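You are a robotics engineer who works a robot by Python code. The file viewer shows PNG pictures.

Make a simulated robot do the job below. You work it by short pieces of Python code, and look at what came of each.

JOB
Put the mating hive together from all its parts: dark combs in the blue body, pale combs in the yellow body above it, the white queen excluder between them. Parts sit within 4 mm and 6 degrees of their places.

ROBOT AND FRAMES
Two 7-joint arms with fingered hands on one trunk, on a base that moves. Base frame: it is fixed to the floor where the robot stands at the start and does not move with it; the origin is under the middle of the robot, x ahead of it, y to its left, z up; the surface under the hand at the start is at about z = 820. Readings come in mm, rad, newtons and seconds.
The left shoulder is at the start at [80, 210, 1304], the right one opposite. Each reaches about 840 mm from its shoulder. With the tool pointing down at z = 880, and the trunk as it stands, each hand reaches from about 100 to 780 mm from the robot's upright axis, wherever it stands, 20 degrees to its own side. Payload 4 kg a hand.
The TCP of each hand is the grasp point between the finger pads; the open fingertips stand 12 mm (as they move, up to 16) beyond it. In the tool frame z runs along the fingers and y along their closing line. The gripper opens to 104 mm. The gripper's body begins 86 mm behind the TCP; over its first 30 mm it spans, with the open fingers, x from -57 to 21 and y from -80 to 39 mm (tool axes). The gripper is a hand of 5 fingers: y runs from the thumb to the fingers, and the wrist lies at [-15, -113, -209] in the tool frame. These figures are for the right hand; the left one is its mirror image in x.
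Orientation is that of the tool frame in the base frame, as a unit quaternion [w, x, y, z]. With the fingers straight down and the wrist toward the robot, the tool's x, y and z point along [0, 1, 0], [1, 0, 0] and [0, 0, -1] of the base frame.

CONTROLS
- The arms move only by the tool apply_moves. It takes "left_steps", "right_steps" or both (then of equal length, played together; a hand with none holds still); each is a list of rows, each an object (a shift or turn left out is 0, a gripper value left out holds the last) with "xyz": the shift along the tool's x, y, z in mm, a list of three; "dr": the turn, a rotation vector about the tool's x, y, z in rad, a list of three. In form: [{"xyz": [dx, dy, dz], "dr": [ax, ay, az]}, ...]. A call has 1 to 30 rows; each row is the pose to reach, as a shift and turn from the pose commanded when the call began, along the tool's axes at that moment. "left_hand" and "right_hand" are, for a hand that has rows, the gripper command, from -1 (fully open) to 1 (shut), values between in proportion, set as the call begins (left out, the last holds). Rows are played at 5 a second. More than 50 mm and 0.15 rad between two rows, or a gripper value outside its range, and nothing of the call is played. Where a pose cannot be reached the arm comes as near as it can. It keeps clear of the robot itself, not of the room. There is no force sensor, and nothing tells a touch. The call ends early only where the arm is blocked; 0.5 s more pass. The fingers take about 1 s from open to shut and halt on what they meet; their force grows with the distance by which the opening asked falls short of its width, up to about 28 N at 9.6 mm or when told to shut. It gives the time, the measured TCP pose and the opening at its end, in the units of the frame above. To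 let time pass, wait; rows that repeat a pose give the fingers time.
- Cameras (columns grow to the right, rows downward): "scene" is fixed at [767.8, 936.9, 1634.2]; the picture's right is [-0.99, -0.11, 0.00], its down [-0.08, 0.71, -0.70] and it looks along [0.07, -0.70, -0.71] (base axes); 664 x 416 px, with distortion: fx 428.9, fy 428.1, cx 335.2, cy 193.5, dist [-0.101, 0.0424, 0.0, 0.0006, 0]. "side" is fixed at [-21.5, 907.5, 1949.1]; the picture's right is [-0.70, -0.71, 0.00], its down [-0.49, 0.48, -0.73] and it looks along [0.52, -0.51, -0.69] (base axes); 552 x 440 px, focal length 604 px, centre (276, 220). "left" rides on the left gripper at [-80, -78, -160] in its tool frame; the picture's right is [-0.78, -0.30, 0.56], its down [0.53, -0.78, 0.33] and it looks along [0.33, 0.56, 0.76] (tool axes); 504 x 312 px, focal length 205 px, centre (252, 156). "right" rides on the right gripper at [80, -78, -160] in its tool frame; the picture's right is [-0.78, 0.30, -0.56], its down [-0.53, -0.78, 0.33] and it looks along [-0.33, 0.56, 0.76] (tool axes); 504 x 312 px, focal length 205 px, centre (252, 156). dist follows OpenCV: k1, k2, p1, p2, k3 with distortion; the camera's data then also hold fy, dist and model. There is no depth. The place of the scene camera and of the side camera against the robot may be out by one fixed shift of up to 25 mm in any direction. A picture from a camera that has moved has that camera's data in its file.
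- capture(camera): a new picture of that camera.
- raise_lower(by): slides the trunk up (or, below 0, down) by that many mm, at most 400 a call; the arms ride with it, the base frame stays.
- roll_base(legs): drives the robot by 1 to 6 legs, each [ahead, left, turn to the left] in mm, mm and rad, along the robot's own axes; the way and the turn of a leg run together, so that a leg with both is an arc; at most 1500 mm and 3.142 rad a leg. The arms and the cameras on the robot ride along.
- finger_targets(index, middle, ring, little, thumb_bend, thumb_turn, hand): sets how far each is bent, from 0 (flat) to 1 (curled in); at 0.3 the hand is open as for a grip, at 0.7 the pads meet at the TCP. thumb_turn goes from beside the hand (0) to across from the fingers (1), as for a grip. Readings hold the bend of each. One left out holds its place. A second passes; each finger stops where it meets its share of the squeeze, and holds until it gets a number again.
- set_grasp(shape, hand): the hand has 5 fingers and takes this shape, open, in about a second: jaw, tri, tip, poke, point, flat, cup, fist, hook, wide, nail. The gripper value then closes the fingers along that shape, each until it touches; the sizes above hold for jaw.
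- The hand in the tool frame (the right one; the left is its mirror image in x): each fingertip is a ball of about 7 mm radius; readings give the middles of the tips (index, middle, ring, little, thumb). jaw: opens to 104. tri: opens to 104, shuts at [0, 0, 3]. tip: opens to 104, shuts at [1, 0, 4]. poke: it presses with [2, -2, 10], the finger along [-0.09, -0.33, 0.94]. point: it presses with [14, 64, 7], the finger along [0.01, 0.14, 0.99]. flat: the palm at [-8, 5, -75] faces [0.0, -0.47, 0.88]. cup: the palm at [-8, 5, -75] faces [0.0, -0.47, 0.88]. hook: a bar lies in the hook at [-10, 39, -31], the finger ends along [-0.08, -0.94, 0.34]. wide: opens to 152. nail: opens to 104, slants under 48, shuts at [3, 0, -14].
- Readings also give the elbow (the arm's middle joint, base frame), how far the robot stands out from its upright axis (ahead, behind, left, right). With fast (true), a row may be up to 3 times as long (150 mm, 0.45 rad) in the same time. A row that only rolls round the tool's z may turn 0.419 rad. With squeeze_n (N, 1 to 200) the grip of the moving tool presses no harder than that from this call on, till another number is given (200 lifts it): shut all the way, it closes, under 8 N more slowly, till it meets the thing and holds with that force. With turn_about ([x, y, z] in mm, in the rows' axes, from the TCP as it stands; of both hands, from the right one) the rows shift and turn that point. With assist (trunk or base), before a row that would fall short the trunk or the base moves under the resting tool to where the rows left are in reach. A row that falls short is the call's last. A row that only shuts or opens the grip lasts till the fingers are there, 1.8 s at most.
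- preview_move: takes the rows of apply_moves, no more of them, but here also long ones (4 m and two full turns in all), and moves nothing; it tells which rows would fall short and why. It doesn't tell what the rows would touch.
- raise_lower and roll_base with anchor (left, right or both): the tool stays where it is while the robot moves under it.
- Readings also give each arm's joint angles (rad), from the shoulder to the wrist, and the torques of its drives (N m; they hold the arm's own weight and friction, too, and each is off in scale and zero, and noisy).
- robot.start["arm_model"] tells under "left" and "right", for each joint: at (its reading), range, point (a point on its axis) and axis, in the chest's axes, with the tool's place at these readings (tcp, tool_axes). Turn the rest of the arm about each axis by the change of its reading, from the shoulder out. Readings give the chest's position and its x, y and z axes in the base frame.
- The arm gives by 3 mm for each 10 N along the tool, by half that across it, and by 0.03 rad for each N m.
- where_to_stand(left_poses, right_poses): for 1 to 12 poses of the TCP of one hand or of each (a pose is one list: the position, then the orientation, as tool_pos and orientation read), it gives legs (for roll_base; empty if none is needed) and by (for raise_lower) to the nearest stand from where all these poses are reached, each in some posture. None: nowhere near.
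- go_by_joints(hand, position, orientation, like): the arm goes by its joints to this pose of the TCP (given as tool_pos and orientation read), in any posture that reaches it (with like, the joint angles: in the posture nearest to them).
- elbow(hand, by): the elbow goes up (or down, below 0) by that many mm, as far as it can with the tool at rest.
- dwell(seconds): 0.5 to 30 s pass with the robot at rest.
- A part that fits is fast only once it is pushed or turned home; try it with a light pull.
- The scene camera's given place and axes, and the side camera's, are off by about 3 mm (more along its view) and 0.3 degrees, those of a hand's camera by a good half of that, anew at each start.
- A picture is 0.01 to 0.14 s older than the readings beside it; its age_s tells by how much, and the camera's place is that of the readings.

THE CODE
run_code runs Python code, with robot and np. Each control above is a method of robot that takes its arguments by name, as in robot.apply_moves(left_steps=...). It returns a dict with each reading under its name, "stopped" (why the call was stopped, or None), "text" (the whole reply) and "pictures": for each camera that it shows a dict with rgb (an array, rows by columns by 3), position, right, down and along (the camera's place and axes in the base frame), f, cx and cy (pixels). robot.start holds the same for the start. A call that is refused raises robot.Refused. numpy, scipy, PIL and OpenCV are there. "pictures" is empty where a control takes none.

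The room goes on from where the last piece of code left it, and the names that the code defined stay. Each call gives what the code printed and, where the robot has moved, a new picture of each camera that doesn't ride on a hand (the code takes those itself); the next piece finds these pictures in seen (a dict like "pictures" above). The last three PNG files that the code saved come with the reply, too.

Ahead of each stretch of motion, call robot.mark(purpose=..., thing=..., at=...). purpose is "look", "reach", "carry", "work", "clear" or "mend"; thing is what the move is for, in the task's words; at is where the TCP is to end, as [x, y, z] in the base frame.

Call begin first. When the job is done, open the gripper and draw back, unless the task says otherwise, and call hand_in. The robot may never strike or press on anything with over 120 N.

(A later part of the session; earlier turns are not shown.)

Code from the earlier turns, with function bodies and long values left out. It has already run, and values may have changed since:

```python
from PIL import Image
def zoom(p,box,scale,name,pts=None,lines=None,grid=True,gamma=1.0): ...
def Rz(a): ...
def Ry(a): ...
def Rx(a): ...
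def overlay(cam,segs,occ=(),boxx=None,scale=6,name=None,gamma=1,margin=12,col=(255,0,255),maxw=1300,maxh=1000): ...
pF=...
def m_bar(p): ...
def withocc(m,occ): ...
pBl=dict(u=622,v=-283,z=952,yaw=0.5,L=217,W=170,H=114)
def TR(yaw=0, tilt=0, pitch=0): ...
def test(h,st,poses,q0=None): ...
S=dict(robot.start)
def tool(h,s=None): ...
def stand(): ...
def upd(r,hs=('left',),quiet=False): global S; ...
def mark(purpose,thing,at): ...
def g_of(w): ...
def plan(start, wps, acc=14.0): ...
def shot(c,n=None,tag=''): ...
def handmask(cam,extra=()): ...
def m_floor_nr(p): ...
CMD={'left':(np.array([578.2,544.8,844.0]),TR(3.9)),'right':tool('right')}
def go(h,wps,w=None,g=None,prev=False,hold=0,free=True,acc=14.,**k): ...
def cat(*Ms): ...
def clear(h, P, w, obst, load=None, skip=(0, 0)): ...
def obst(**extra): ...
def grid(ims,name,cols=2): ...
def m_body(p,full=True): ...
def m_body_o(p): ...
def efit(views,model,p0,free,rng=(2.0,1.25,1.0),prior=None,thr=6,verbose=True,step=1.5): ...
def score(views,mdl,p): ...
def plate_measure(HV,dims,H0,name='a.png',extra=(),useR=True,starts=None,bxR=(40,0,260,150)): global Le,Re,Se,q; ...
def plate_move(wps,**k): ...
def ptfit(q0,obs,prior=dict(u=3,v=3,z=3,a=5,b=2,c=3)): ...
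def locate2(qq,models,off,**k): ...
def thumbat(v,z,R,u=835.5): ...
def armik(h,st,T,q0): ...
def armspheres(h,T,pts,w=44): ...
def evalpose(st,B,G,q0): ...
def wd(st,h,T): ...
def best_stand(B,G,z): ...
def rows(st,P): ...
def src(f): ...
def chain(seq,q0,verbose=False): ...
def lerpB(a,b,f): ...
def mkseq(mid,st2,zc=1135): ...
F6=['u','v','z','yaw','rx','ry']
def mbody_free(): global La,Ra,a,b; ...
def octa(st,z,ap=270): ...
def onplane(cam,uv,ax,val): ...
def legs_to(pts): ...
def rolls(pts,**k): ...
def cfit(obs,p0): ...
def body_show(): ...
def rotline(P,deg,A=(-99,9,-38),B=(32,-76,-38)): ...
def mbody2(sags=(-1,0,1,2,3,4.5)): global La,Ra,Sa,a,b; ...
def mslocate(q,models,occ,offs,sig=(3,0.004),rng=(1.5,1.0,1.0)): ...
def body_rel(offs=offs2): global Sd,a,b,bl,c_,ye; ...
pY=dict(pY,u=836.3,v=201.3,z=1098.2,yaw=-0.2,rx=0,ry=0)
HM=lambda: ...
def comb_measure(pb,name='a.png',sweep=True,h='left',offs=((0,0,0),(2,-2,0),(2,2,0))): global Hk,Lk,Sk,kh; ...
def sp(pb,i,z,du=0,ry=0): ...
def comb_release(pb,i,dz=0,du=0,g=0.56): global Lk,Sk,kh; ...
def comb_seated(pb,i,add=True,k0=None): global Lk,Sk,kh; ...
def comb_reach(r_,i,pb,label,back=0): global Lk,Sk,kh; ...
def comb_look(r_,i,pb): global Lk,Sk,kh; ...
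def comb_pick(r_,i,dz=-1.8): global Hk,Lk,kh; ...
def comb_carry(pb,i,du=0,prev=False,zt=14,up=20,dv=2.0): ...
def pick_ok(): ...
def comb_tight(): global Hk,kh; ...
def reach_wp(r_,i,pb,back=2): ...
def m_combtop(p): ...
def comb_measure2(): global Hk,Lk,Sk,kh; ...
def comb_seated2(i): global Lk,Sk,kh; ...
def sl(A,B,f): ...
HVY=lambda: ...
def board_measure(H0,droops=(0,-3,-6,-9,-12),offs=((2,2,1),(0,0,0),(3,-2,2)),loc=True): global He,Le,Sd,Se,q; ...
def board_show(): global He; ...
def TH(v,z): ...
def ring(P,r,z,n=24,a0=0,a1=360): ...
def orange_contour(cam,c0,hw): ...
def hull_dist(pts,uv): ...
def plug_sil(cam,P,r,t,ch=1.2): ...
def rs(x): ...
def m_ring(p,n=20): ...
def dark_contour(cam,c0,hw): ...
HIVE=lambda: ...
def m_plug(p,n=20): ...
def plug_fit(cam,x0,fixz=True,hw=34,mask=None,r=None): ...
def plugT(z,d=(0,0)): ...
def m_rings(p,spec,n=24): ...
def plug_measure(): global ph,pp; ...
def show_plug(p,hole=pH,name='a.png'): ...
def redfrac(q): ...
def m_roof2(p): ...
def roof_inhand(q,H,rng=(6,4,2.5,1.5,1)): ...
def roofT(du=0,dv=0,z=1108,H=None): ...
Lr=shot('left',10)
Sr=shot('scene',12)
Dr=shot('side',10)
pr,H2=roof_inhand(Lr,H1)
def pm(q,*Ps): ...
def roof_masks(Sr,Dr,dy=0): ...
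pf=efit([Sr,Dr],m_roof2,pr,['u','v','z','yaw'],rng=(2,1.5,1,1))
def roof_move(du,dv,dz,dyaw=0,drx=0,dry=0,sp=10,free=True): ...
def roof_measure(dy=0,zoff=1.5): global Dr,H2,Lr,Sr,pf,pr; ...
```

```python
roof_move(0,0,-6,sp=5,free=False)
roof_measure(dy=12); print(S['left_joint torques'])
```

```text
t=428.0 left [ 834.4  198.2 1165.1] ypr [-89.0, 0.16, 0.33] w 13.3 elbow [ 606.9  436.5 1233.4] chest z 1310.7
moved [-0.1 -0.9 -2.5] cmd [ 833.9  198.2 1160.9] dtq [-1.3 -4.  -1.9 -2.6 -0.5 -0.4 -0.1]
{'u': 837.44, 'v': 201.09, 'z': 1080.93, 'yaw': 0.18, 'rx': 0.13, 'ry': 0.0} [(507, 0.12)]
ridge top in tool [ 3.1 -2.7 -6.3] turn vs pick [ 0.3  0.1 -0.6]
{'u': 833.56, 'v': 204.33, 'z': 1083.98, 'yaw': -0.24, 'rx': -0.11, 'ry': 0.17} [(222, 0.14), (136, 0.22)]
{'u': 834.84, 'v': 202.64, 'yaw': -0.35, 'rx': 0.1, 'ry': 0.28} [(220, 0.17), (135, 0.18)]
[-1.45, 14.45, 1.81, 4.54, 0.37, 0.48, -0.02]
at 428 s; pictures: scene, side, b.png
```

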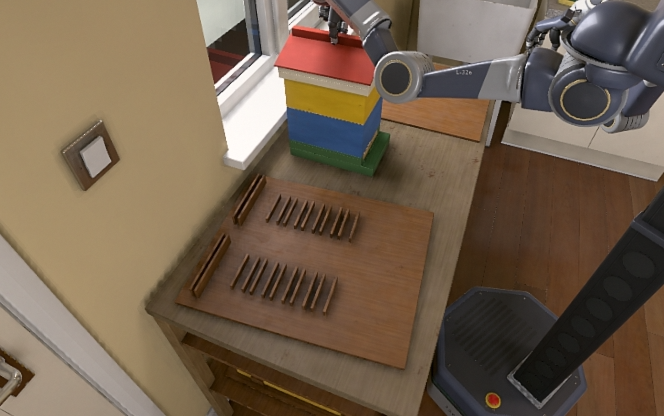

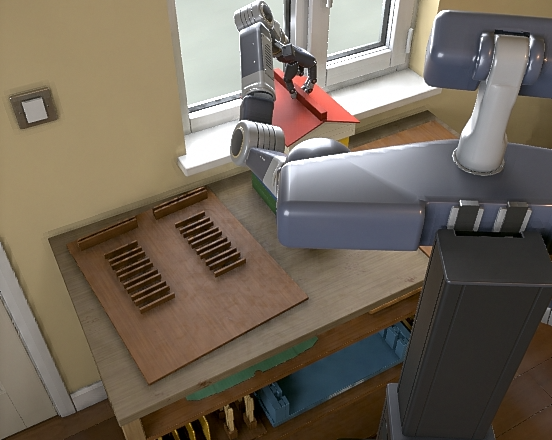

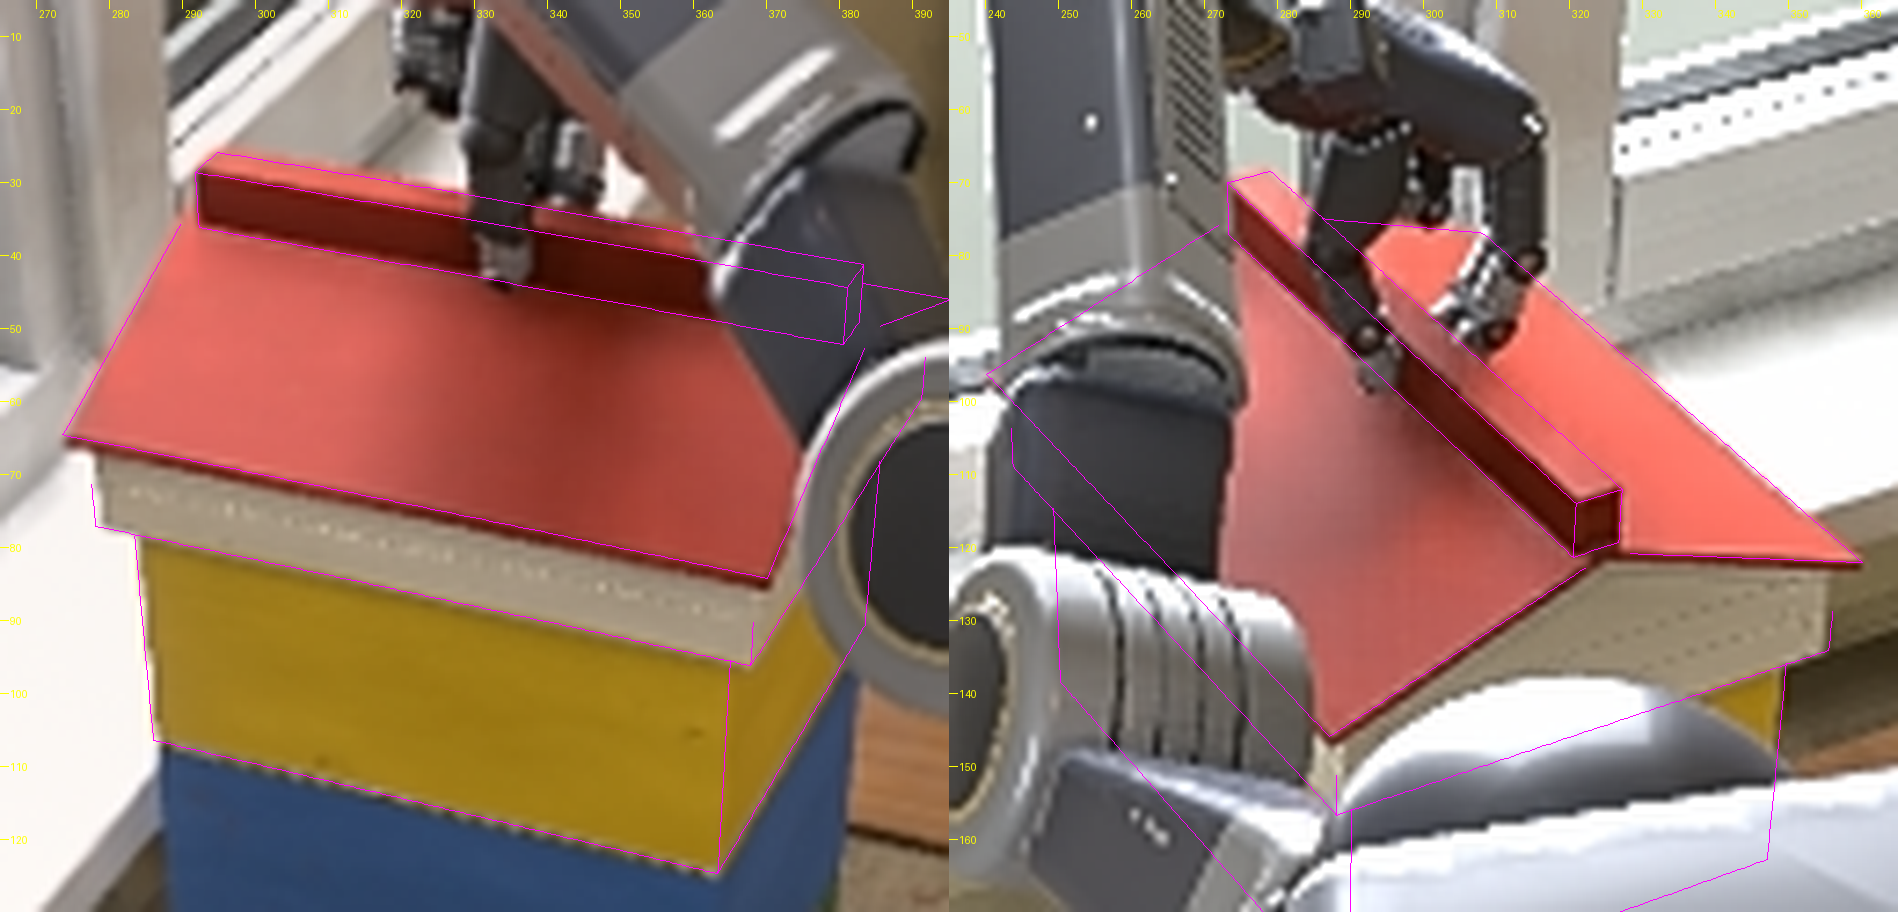

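```python
pRf=dict(pf); c=CMD['left']; cur=tool('left')
wps=[(cur[0]+[0,0,62],c[1],22,35),((640,200,1222),TR(-50),40,70),((560,190,1100),TR(-25),36,0)]
P=plan((cur[0],c[1]),wps)
OB=obst(**HIVE(),plug=[],rack=[],roof=m_roof2(pRf)[1])
clear('left',P,70,OB,skip=(3,0))
test('left',stand(),{str(i):P[i] for i in range(3,len(P),3)}|{'end':P[-1]},np.array(S['left_joint angles']))
go('left',wps,prev=True);
```

```text
14 rows; clearance: {('roof', 'hand'): (41.1, 6.5)}
3          err 0.0 0.000 d 516 q [0.63, 1.57, -1.0, 0.95, 1.57, -1.49, -0.57] elbow [ 615.2  512.1 1299.3] wrist [ 792.9  311.7 1436. ]
6          err 0.0 0.000 d 393 q [0.83, 1.57, -1.13, 1.58, 1.44, -1.39, 0.21] elbow [ 600.6  571.8 1303.5] wrist [ 653.5  305.5 1432.8]
9          err 0.0 0.000 d 300 q [0.82, 1.63, -1.29, 1.96, 1.2, -1.43, 0.96] elbow [ 601.   570.1 1323. ] wrist [ 539.9  283.4 1390. ]
12         err 0.0 0.000 d 264 q [0.64, 1.62, -1.58, 2.1, 0.96, -1.53, 1.57] elbow [ 614.2  518.  1326. ] wrist [ 469.8  254.5 1316.3]
end        err 0.0 0.000 d 263 q [0.62, 1.61, -1.61, 2.11, 0.95, -1.55, 1.62] elbow [ 615.4  510.5 1325.5] wrist [ 463.5  251.5 1309.3]
14 rows; every row is in reach
left fingertips at the last pose, as now bent (base frame): [[595.0, 17.0, 1097.0], [607.0, 30.0, 1097.0], [605.0, 53.0, 1165.0], [612.0, 63.0, 1171.0], [581.0, 42.0, 1098.0]]
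at 428 s; pictures: scene, side
```

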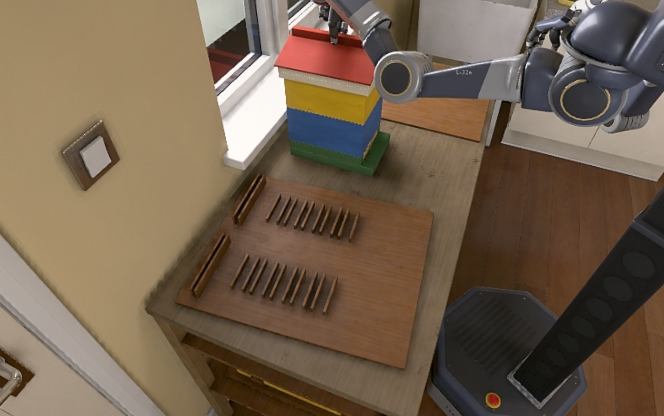

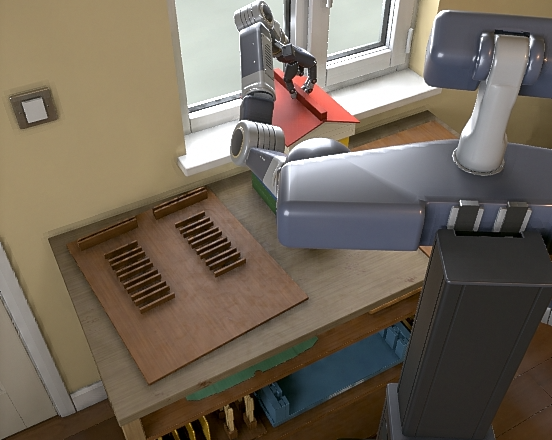

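```python
mark('clear','red roof',(560,190,1100))
c=CMD['left']
r=robot.apply_moves(left_steps=rows(c,[(c[0]+[0,0,3.5],c[1])]*3),left_hand=g_of(50)); upd(r,('left',)); CMD['left']=(c[0]+[0,0,3.5],c[1])
print(S['left_width'],S['left_joint torques'])
if S['left_width']>35:
    r=go('left',wps,g=-1.0)
Sr=shot('scene',14); Dr=shot('side',12); Lr=shot('left',10); Lr['mask']=handmask('left')
M=cat(m_roof2(pRf),m_body_o(pY),m_body_o(pBl))
grid([zoom(Sr,(265,15,405,185),5.6,None),overlay(Sr,*M,boxx=(265,15,405,185),scale=5.6)],'a.png')
zoom(Lr,(0,0,504,312),3,'b.png',gamma=.85); print(S['left_width'],S['right_width'])
```

```text
t=429.6 left [ 835.6  197.8 1163.2] ypr [-89.0, 0.27, 0.31] w 50.1 elbow [ 607.3  432.5 1234.6] chest z 1309.1
50.1 [0.19, 16.01, 2.87, 5.91, 0.49, 0.49, 0.04]
t=432.9 left [ 560.5  190.  1099.2] ypr [-24.86, -0.11, -0.3] w 97.7 elbow [ 597.   499.1 1202.5] chest z 1314.1
97.7 42.7
at 442 s; pictures: scene, side, a.png, b.png
```

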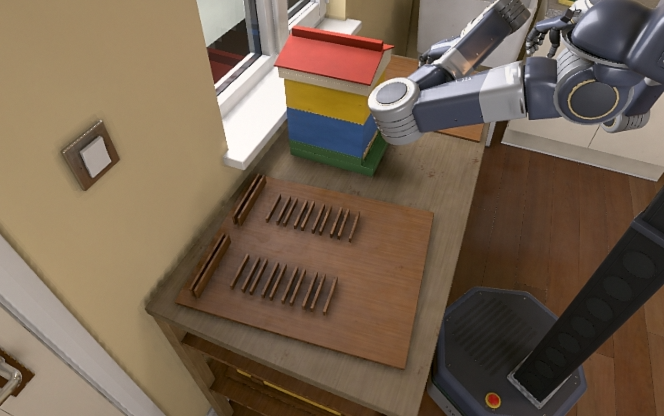

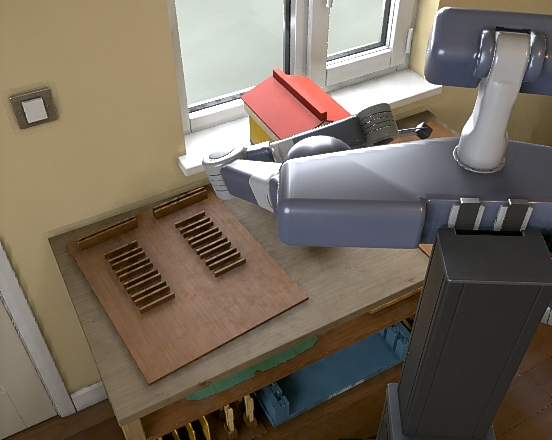

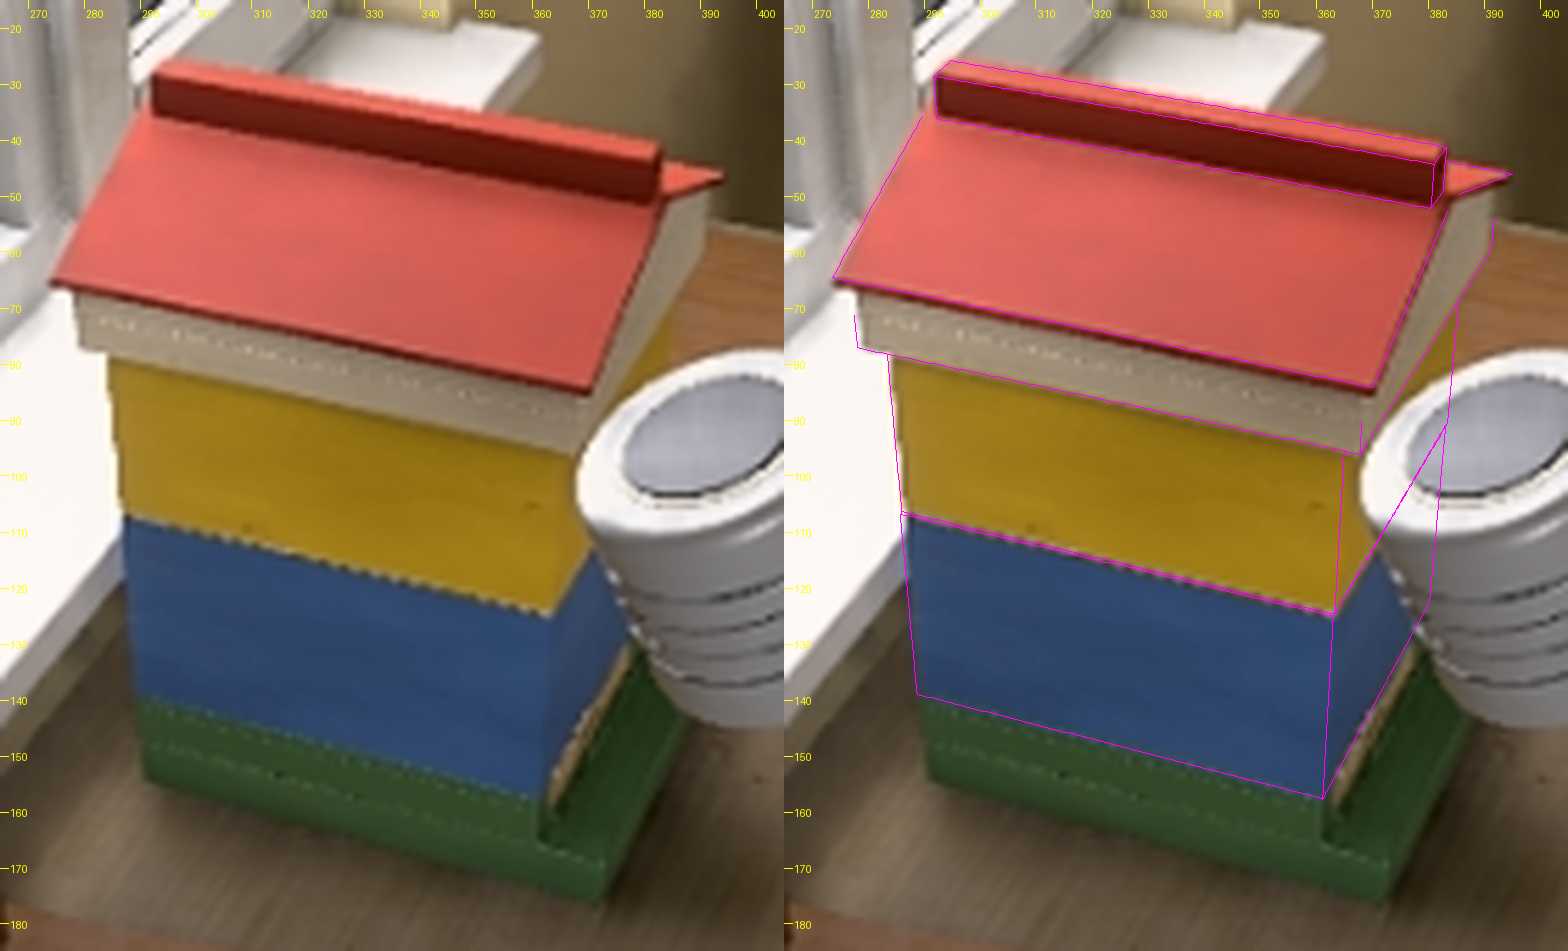

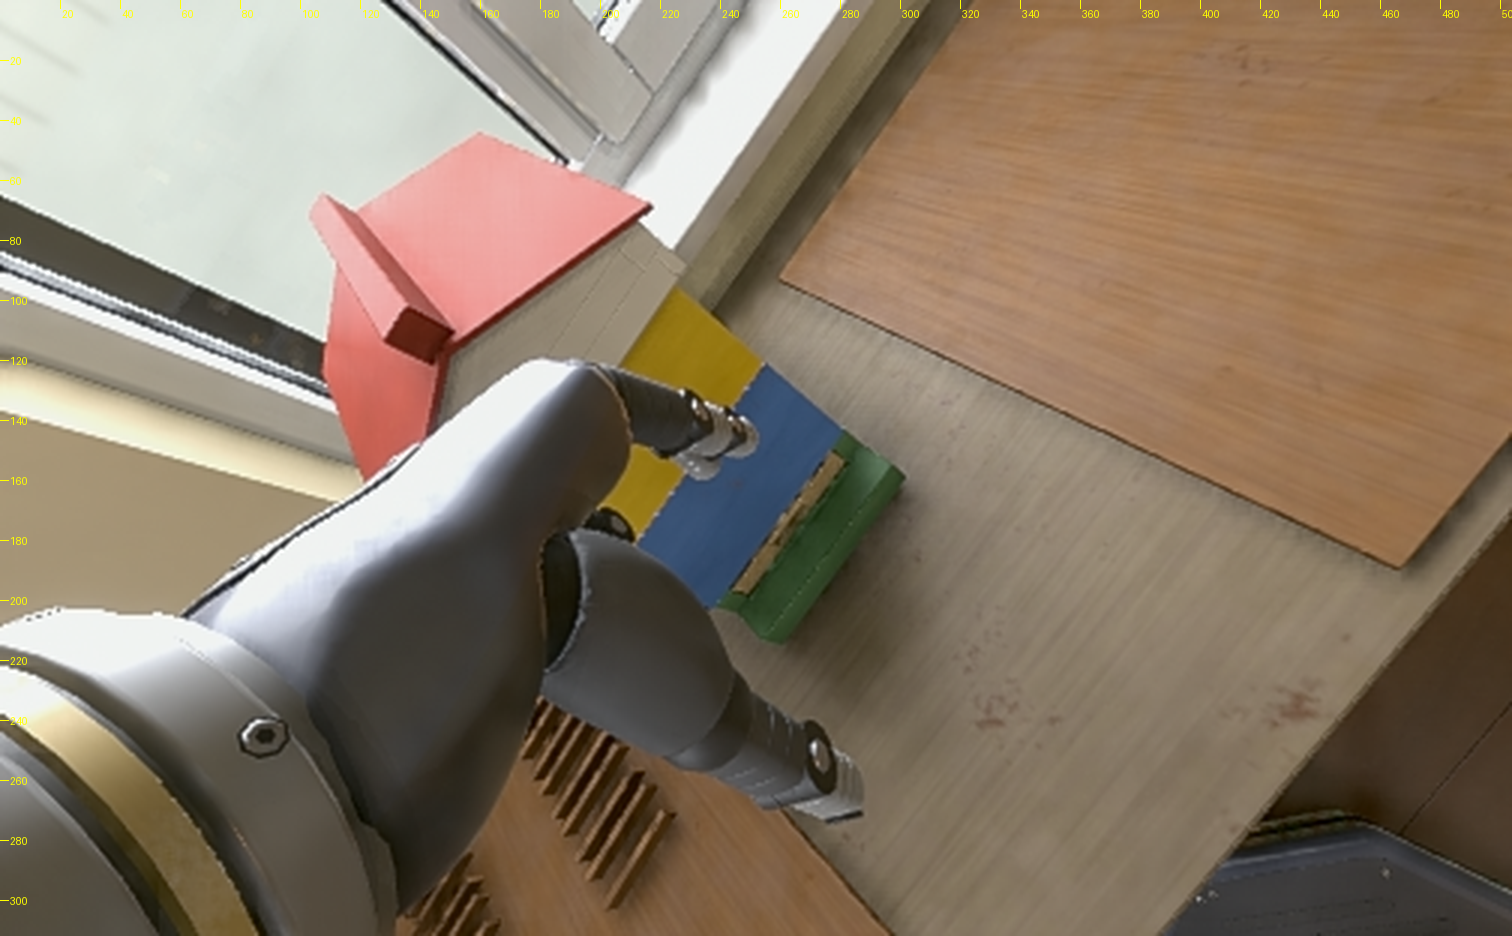

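```python
S2=shot('scene',10); L2=shot('left',8); L2['mask']=handmask('left')
print('picture change',np.abs(S2['rgb']-Sr['rgb'])[20:180,270:365].mean(), np.abs(L2['rgb']-Lr['rgb']).mean())
S2['mask']=pm(S2,[(365,100),(372,84),(385,75),(470,60),(470,150),(385,150),(372,128)])
L2['mask']=L2['mask']|pm(L2,[(205,118),(240,128),(256,146),(240,162),(200,165)],[(225,215),(292,240),(292,280),(225,262)])
mslocate(L2,HM(),m_roof2(pRf)[1],((0,0,0),(1.5,-2,1.5)),sig=(2,0.003),rng=(2.5,1.5,1))
pRe=efit([S2,L2],m_roof2,pRf,F6,rng=(2,1.5,1))
efit([S2,L2],withocc(m_body_o,m_roof2(pRe)[1]),pY,['u','v','yaw'],rng=(1.5,1))
efit([S2,L2],withocc(m_body_o,m_body(pY)[1]),pBl,['u','v','yaw'],rng=(1.5,1))
print('pY',pY['u'],pY['v'],pY['yaw'],'pF',{k:round(float(v),1) for k,v in pF.items()})
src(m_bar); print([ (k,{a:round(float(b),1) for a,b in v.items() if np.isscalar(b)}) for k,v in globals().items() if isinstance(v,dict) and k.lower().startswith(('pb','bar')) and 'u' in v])
M=cat(m_roof2(pRe),m_body_o(pY),m_body_o(pBl),m_floor_nr(pF))
grid([overlay(L2,*M,boxx=(95,35,310,225),scale=4.4,gamma=.8),zoom(L2,(228,135,308,220),10,None,gamma=.7)],'a.png')
```

```text
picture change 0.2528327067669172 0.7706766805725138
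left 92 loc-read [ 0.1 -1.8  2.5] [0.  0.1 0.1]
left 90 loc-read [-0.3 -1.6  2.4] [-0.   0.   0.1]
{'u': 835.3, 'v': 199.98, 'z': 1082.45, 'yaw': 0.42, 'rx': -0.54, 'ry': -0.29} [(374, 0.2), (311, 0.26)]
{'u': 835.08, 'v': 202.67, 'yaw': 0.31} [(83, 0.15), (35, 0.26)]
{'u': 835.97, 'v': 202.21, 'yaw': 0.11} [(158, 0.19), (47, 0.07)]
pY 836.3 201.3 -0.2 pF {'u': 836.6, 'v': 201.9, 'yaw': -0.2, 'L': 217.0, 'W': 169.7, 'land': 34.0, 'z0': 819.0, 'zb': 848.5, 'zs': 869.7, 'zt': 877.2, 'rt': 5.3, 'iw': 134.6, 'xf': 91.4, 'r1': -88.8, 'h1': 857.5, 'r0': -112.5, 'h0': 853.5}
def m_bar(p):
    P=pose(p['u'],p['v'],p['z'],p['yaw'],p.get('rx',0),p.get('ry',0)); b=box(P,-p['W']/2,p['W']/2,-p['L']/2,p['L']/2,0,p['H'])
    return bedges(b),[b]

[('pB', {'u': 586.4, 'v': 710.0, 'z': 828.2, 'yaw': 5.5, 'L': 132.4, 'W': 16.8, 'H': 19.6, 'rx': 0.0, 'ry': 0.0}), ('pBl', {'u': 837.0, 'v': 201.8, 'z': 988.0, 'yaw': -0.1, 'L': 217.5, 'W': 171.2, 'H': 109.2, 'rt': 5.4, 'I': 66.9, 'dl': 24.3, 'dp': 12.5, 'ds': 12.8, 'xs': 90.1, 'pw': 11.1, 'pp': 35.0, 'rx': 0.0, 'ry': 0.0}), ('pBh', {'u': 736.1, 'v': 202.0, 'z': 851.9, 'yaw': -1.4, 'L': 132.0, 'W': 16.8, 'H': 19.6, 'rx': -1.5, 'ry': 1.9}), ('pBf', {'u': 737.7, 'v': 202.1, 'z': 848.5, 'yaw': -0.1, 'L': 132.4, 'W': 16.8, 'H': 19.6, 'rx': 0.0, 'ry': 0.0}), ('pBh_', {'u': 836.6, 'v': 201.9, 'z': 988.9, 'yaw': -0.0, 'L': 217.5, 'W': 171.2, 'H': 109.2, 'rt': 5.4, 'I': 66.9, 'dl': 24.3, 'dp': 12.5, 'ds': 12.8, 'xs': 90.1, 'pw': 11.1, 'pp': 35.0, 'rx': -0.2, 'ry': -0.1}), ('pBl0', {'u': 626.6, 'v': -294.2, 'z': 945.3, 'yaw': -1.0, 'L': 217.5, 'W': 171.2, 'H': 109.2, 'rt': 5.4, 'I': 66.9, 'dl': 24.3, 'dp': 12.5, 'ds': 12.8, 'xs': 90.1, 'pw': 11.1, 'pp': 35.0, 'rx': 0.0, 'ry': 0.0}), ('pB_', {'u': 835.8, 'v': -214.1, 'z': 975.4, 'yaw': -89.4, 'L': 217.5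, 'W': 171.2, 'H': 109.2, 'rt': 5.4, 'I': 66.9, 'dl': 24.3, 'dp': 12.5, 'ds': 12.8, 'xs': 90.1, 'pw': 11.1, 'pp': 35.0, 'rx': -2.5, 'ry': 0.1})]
at 449 s; pictures: a.png
```

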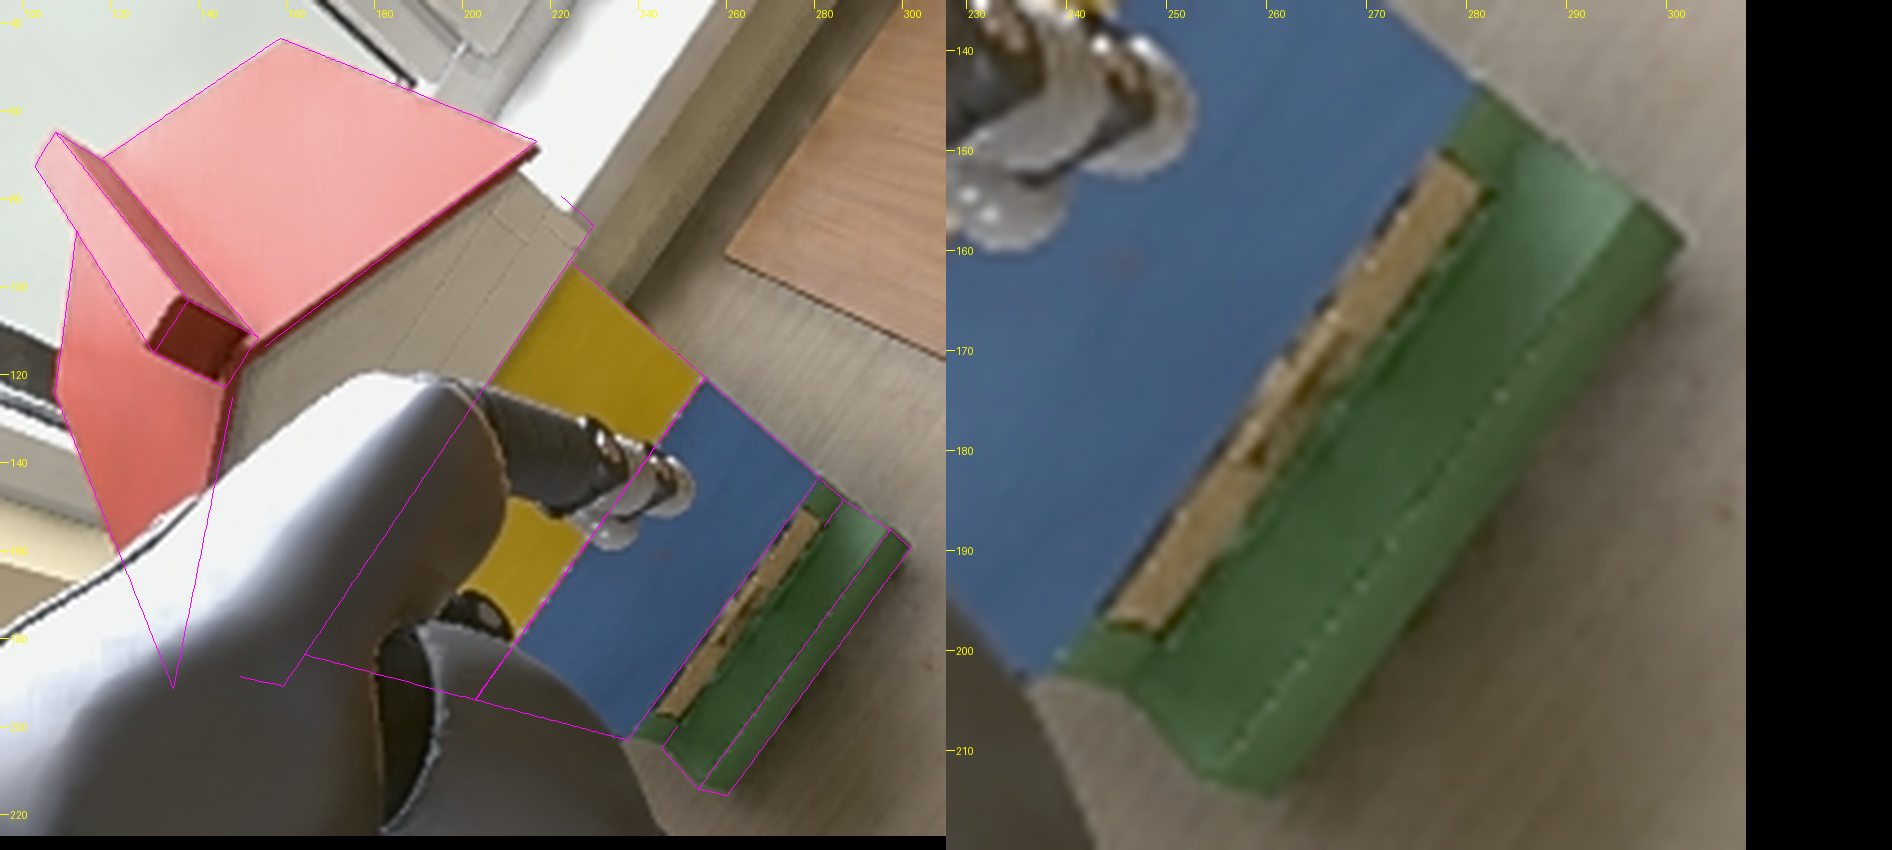

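```python
for i in range(4):
    r=robot.capture(camera='scene')
    print(r.get('time_s'),r.get('left_joint angles'),r.get('left_elbow'),r.get('left_width'),r.get('left_bend'),r.get('chest position'))
print(r['text'][:900])
pa=efit([L2],m_roof2,dict(pRe,rx=0,ry=0,z=1082.7),['u','v','yaw'],rng=(1.5,1)); efit([L2],withocc(m_body_o,m_roof2(pRe)[1]),pY,['u','v'],rng=(1.5,1))
pb=efit([S2],m_roof2,dict(pRe,rx=0,ry=0,z=1082.7),['u','v','yaw'],rng=(1.5,1)); efit([S2],withocc(m_body_o,m_roof2(pRe)[1]),pY,['u','v'],rng=(1.5,1));
```

```text
None None None None None None
None None None None None None
None None None None None None
None None None None None None
taken
{'u': 836.41, 'v': 200.31, 'yaw': 0.13} [(319, 0.18)]
{'u': 836.09, 'v': 201.58} [(35, 0.17)]
{'u': 834.69, 'v': 202.08, 'yaw': 0.35} [(372, 0.26)]
{'u': 834.54, 'v': 202.84} [(82, 0.09)]
at 452 s; pictures: none, as the robot has not moved
```

```python
S3=shot('scene',12); L3=shot('left',8); D3=shot('side',10)
def df(a,b): 
    d=np.abs(a['rgb']-b['rgb']*a['rgb'].mean()/b['rgb'].mean()).mean(2); return Image.fromarray(np.clip(d*14,0,255).astype('uint8')).convert('RGB')
grid([df(S3,Sr),df(L3,Lr),df(D3,Dr)],'a.png')
print(L3['raw']['position'],Lr['raw']['position'])
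```

```text
[ 455.1  150.4 1258.2] [ 455.1  150.5 1258.2]
at 461 s; pictures: a.png
```

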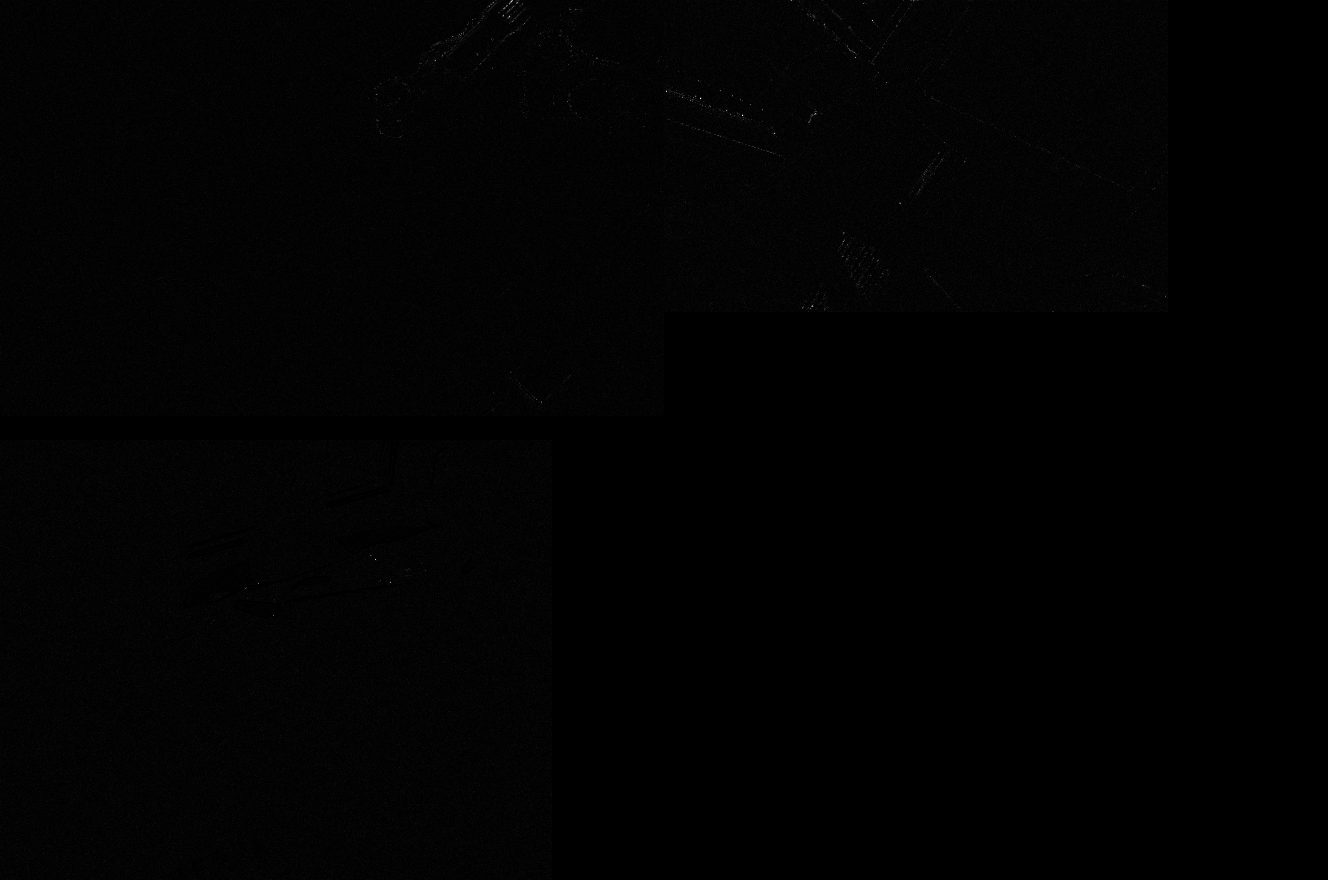

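```python
ims=[]
for c,n in(('scene',8),('left',8)):
    A=np.array([robot.capture(camera=c)['pictures'][c]['rgb'].astype(float).mean(2) for i in range(n)])
    A/=A.mean((1,2),keepdims=True)/A.mean(); sd=A.std(0); print(c,np.median(sd),sd.max())
    ims.append(Image.fromarray(np.clip(sd*30,0,255).astype('uint8')).convert('RGB').resize((950,int(950*sd.shape[0]/sd.shape[1]))))
grid(ims,'a.png')
```

```text
scene 0.5878189035754557 10.291233887182356
left 0.6354541977590713 39.41031964178142
at 467 s; pictures: a.png
```

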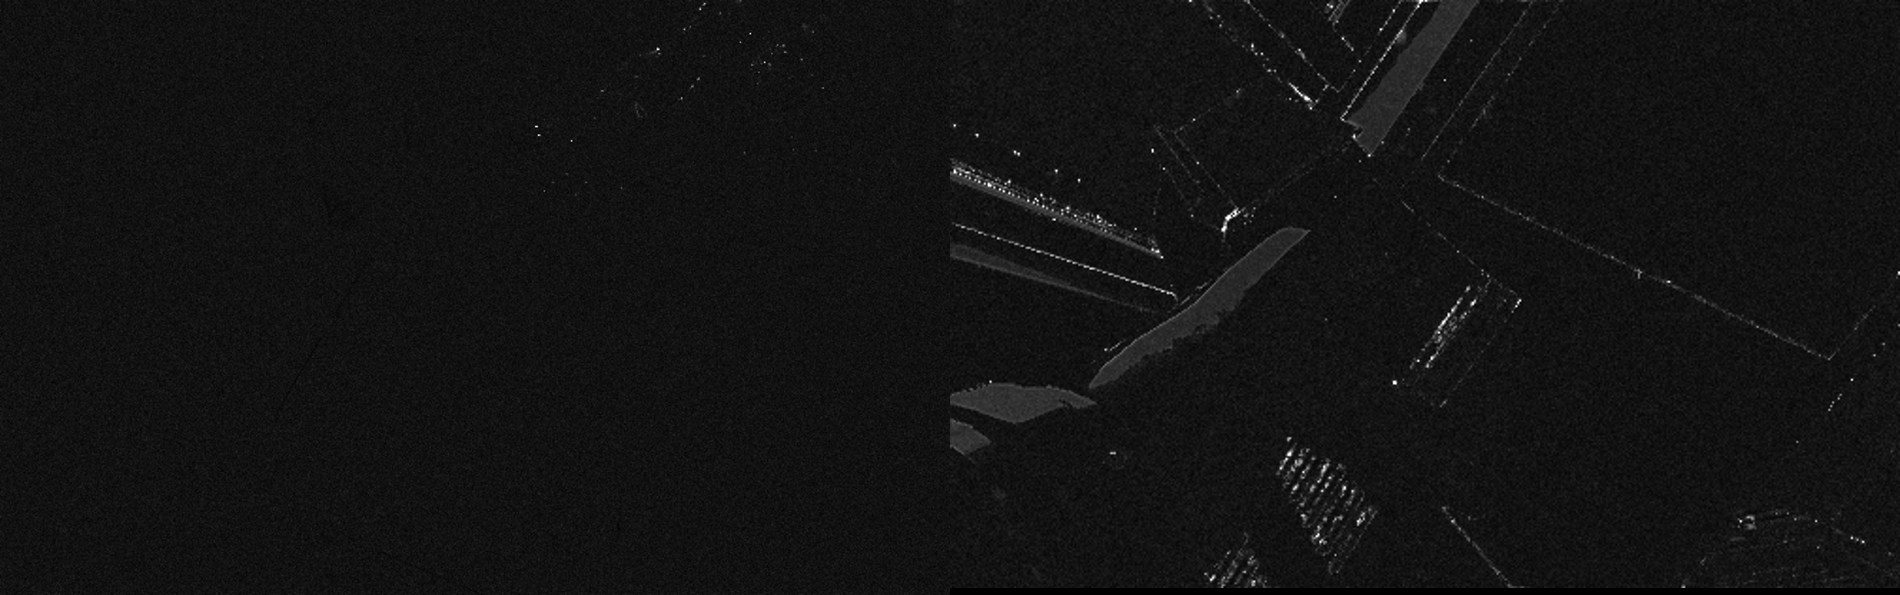

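Request:
hand_in()

```text
Handed in.
```

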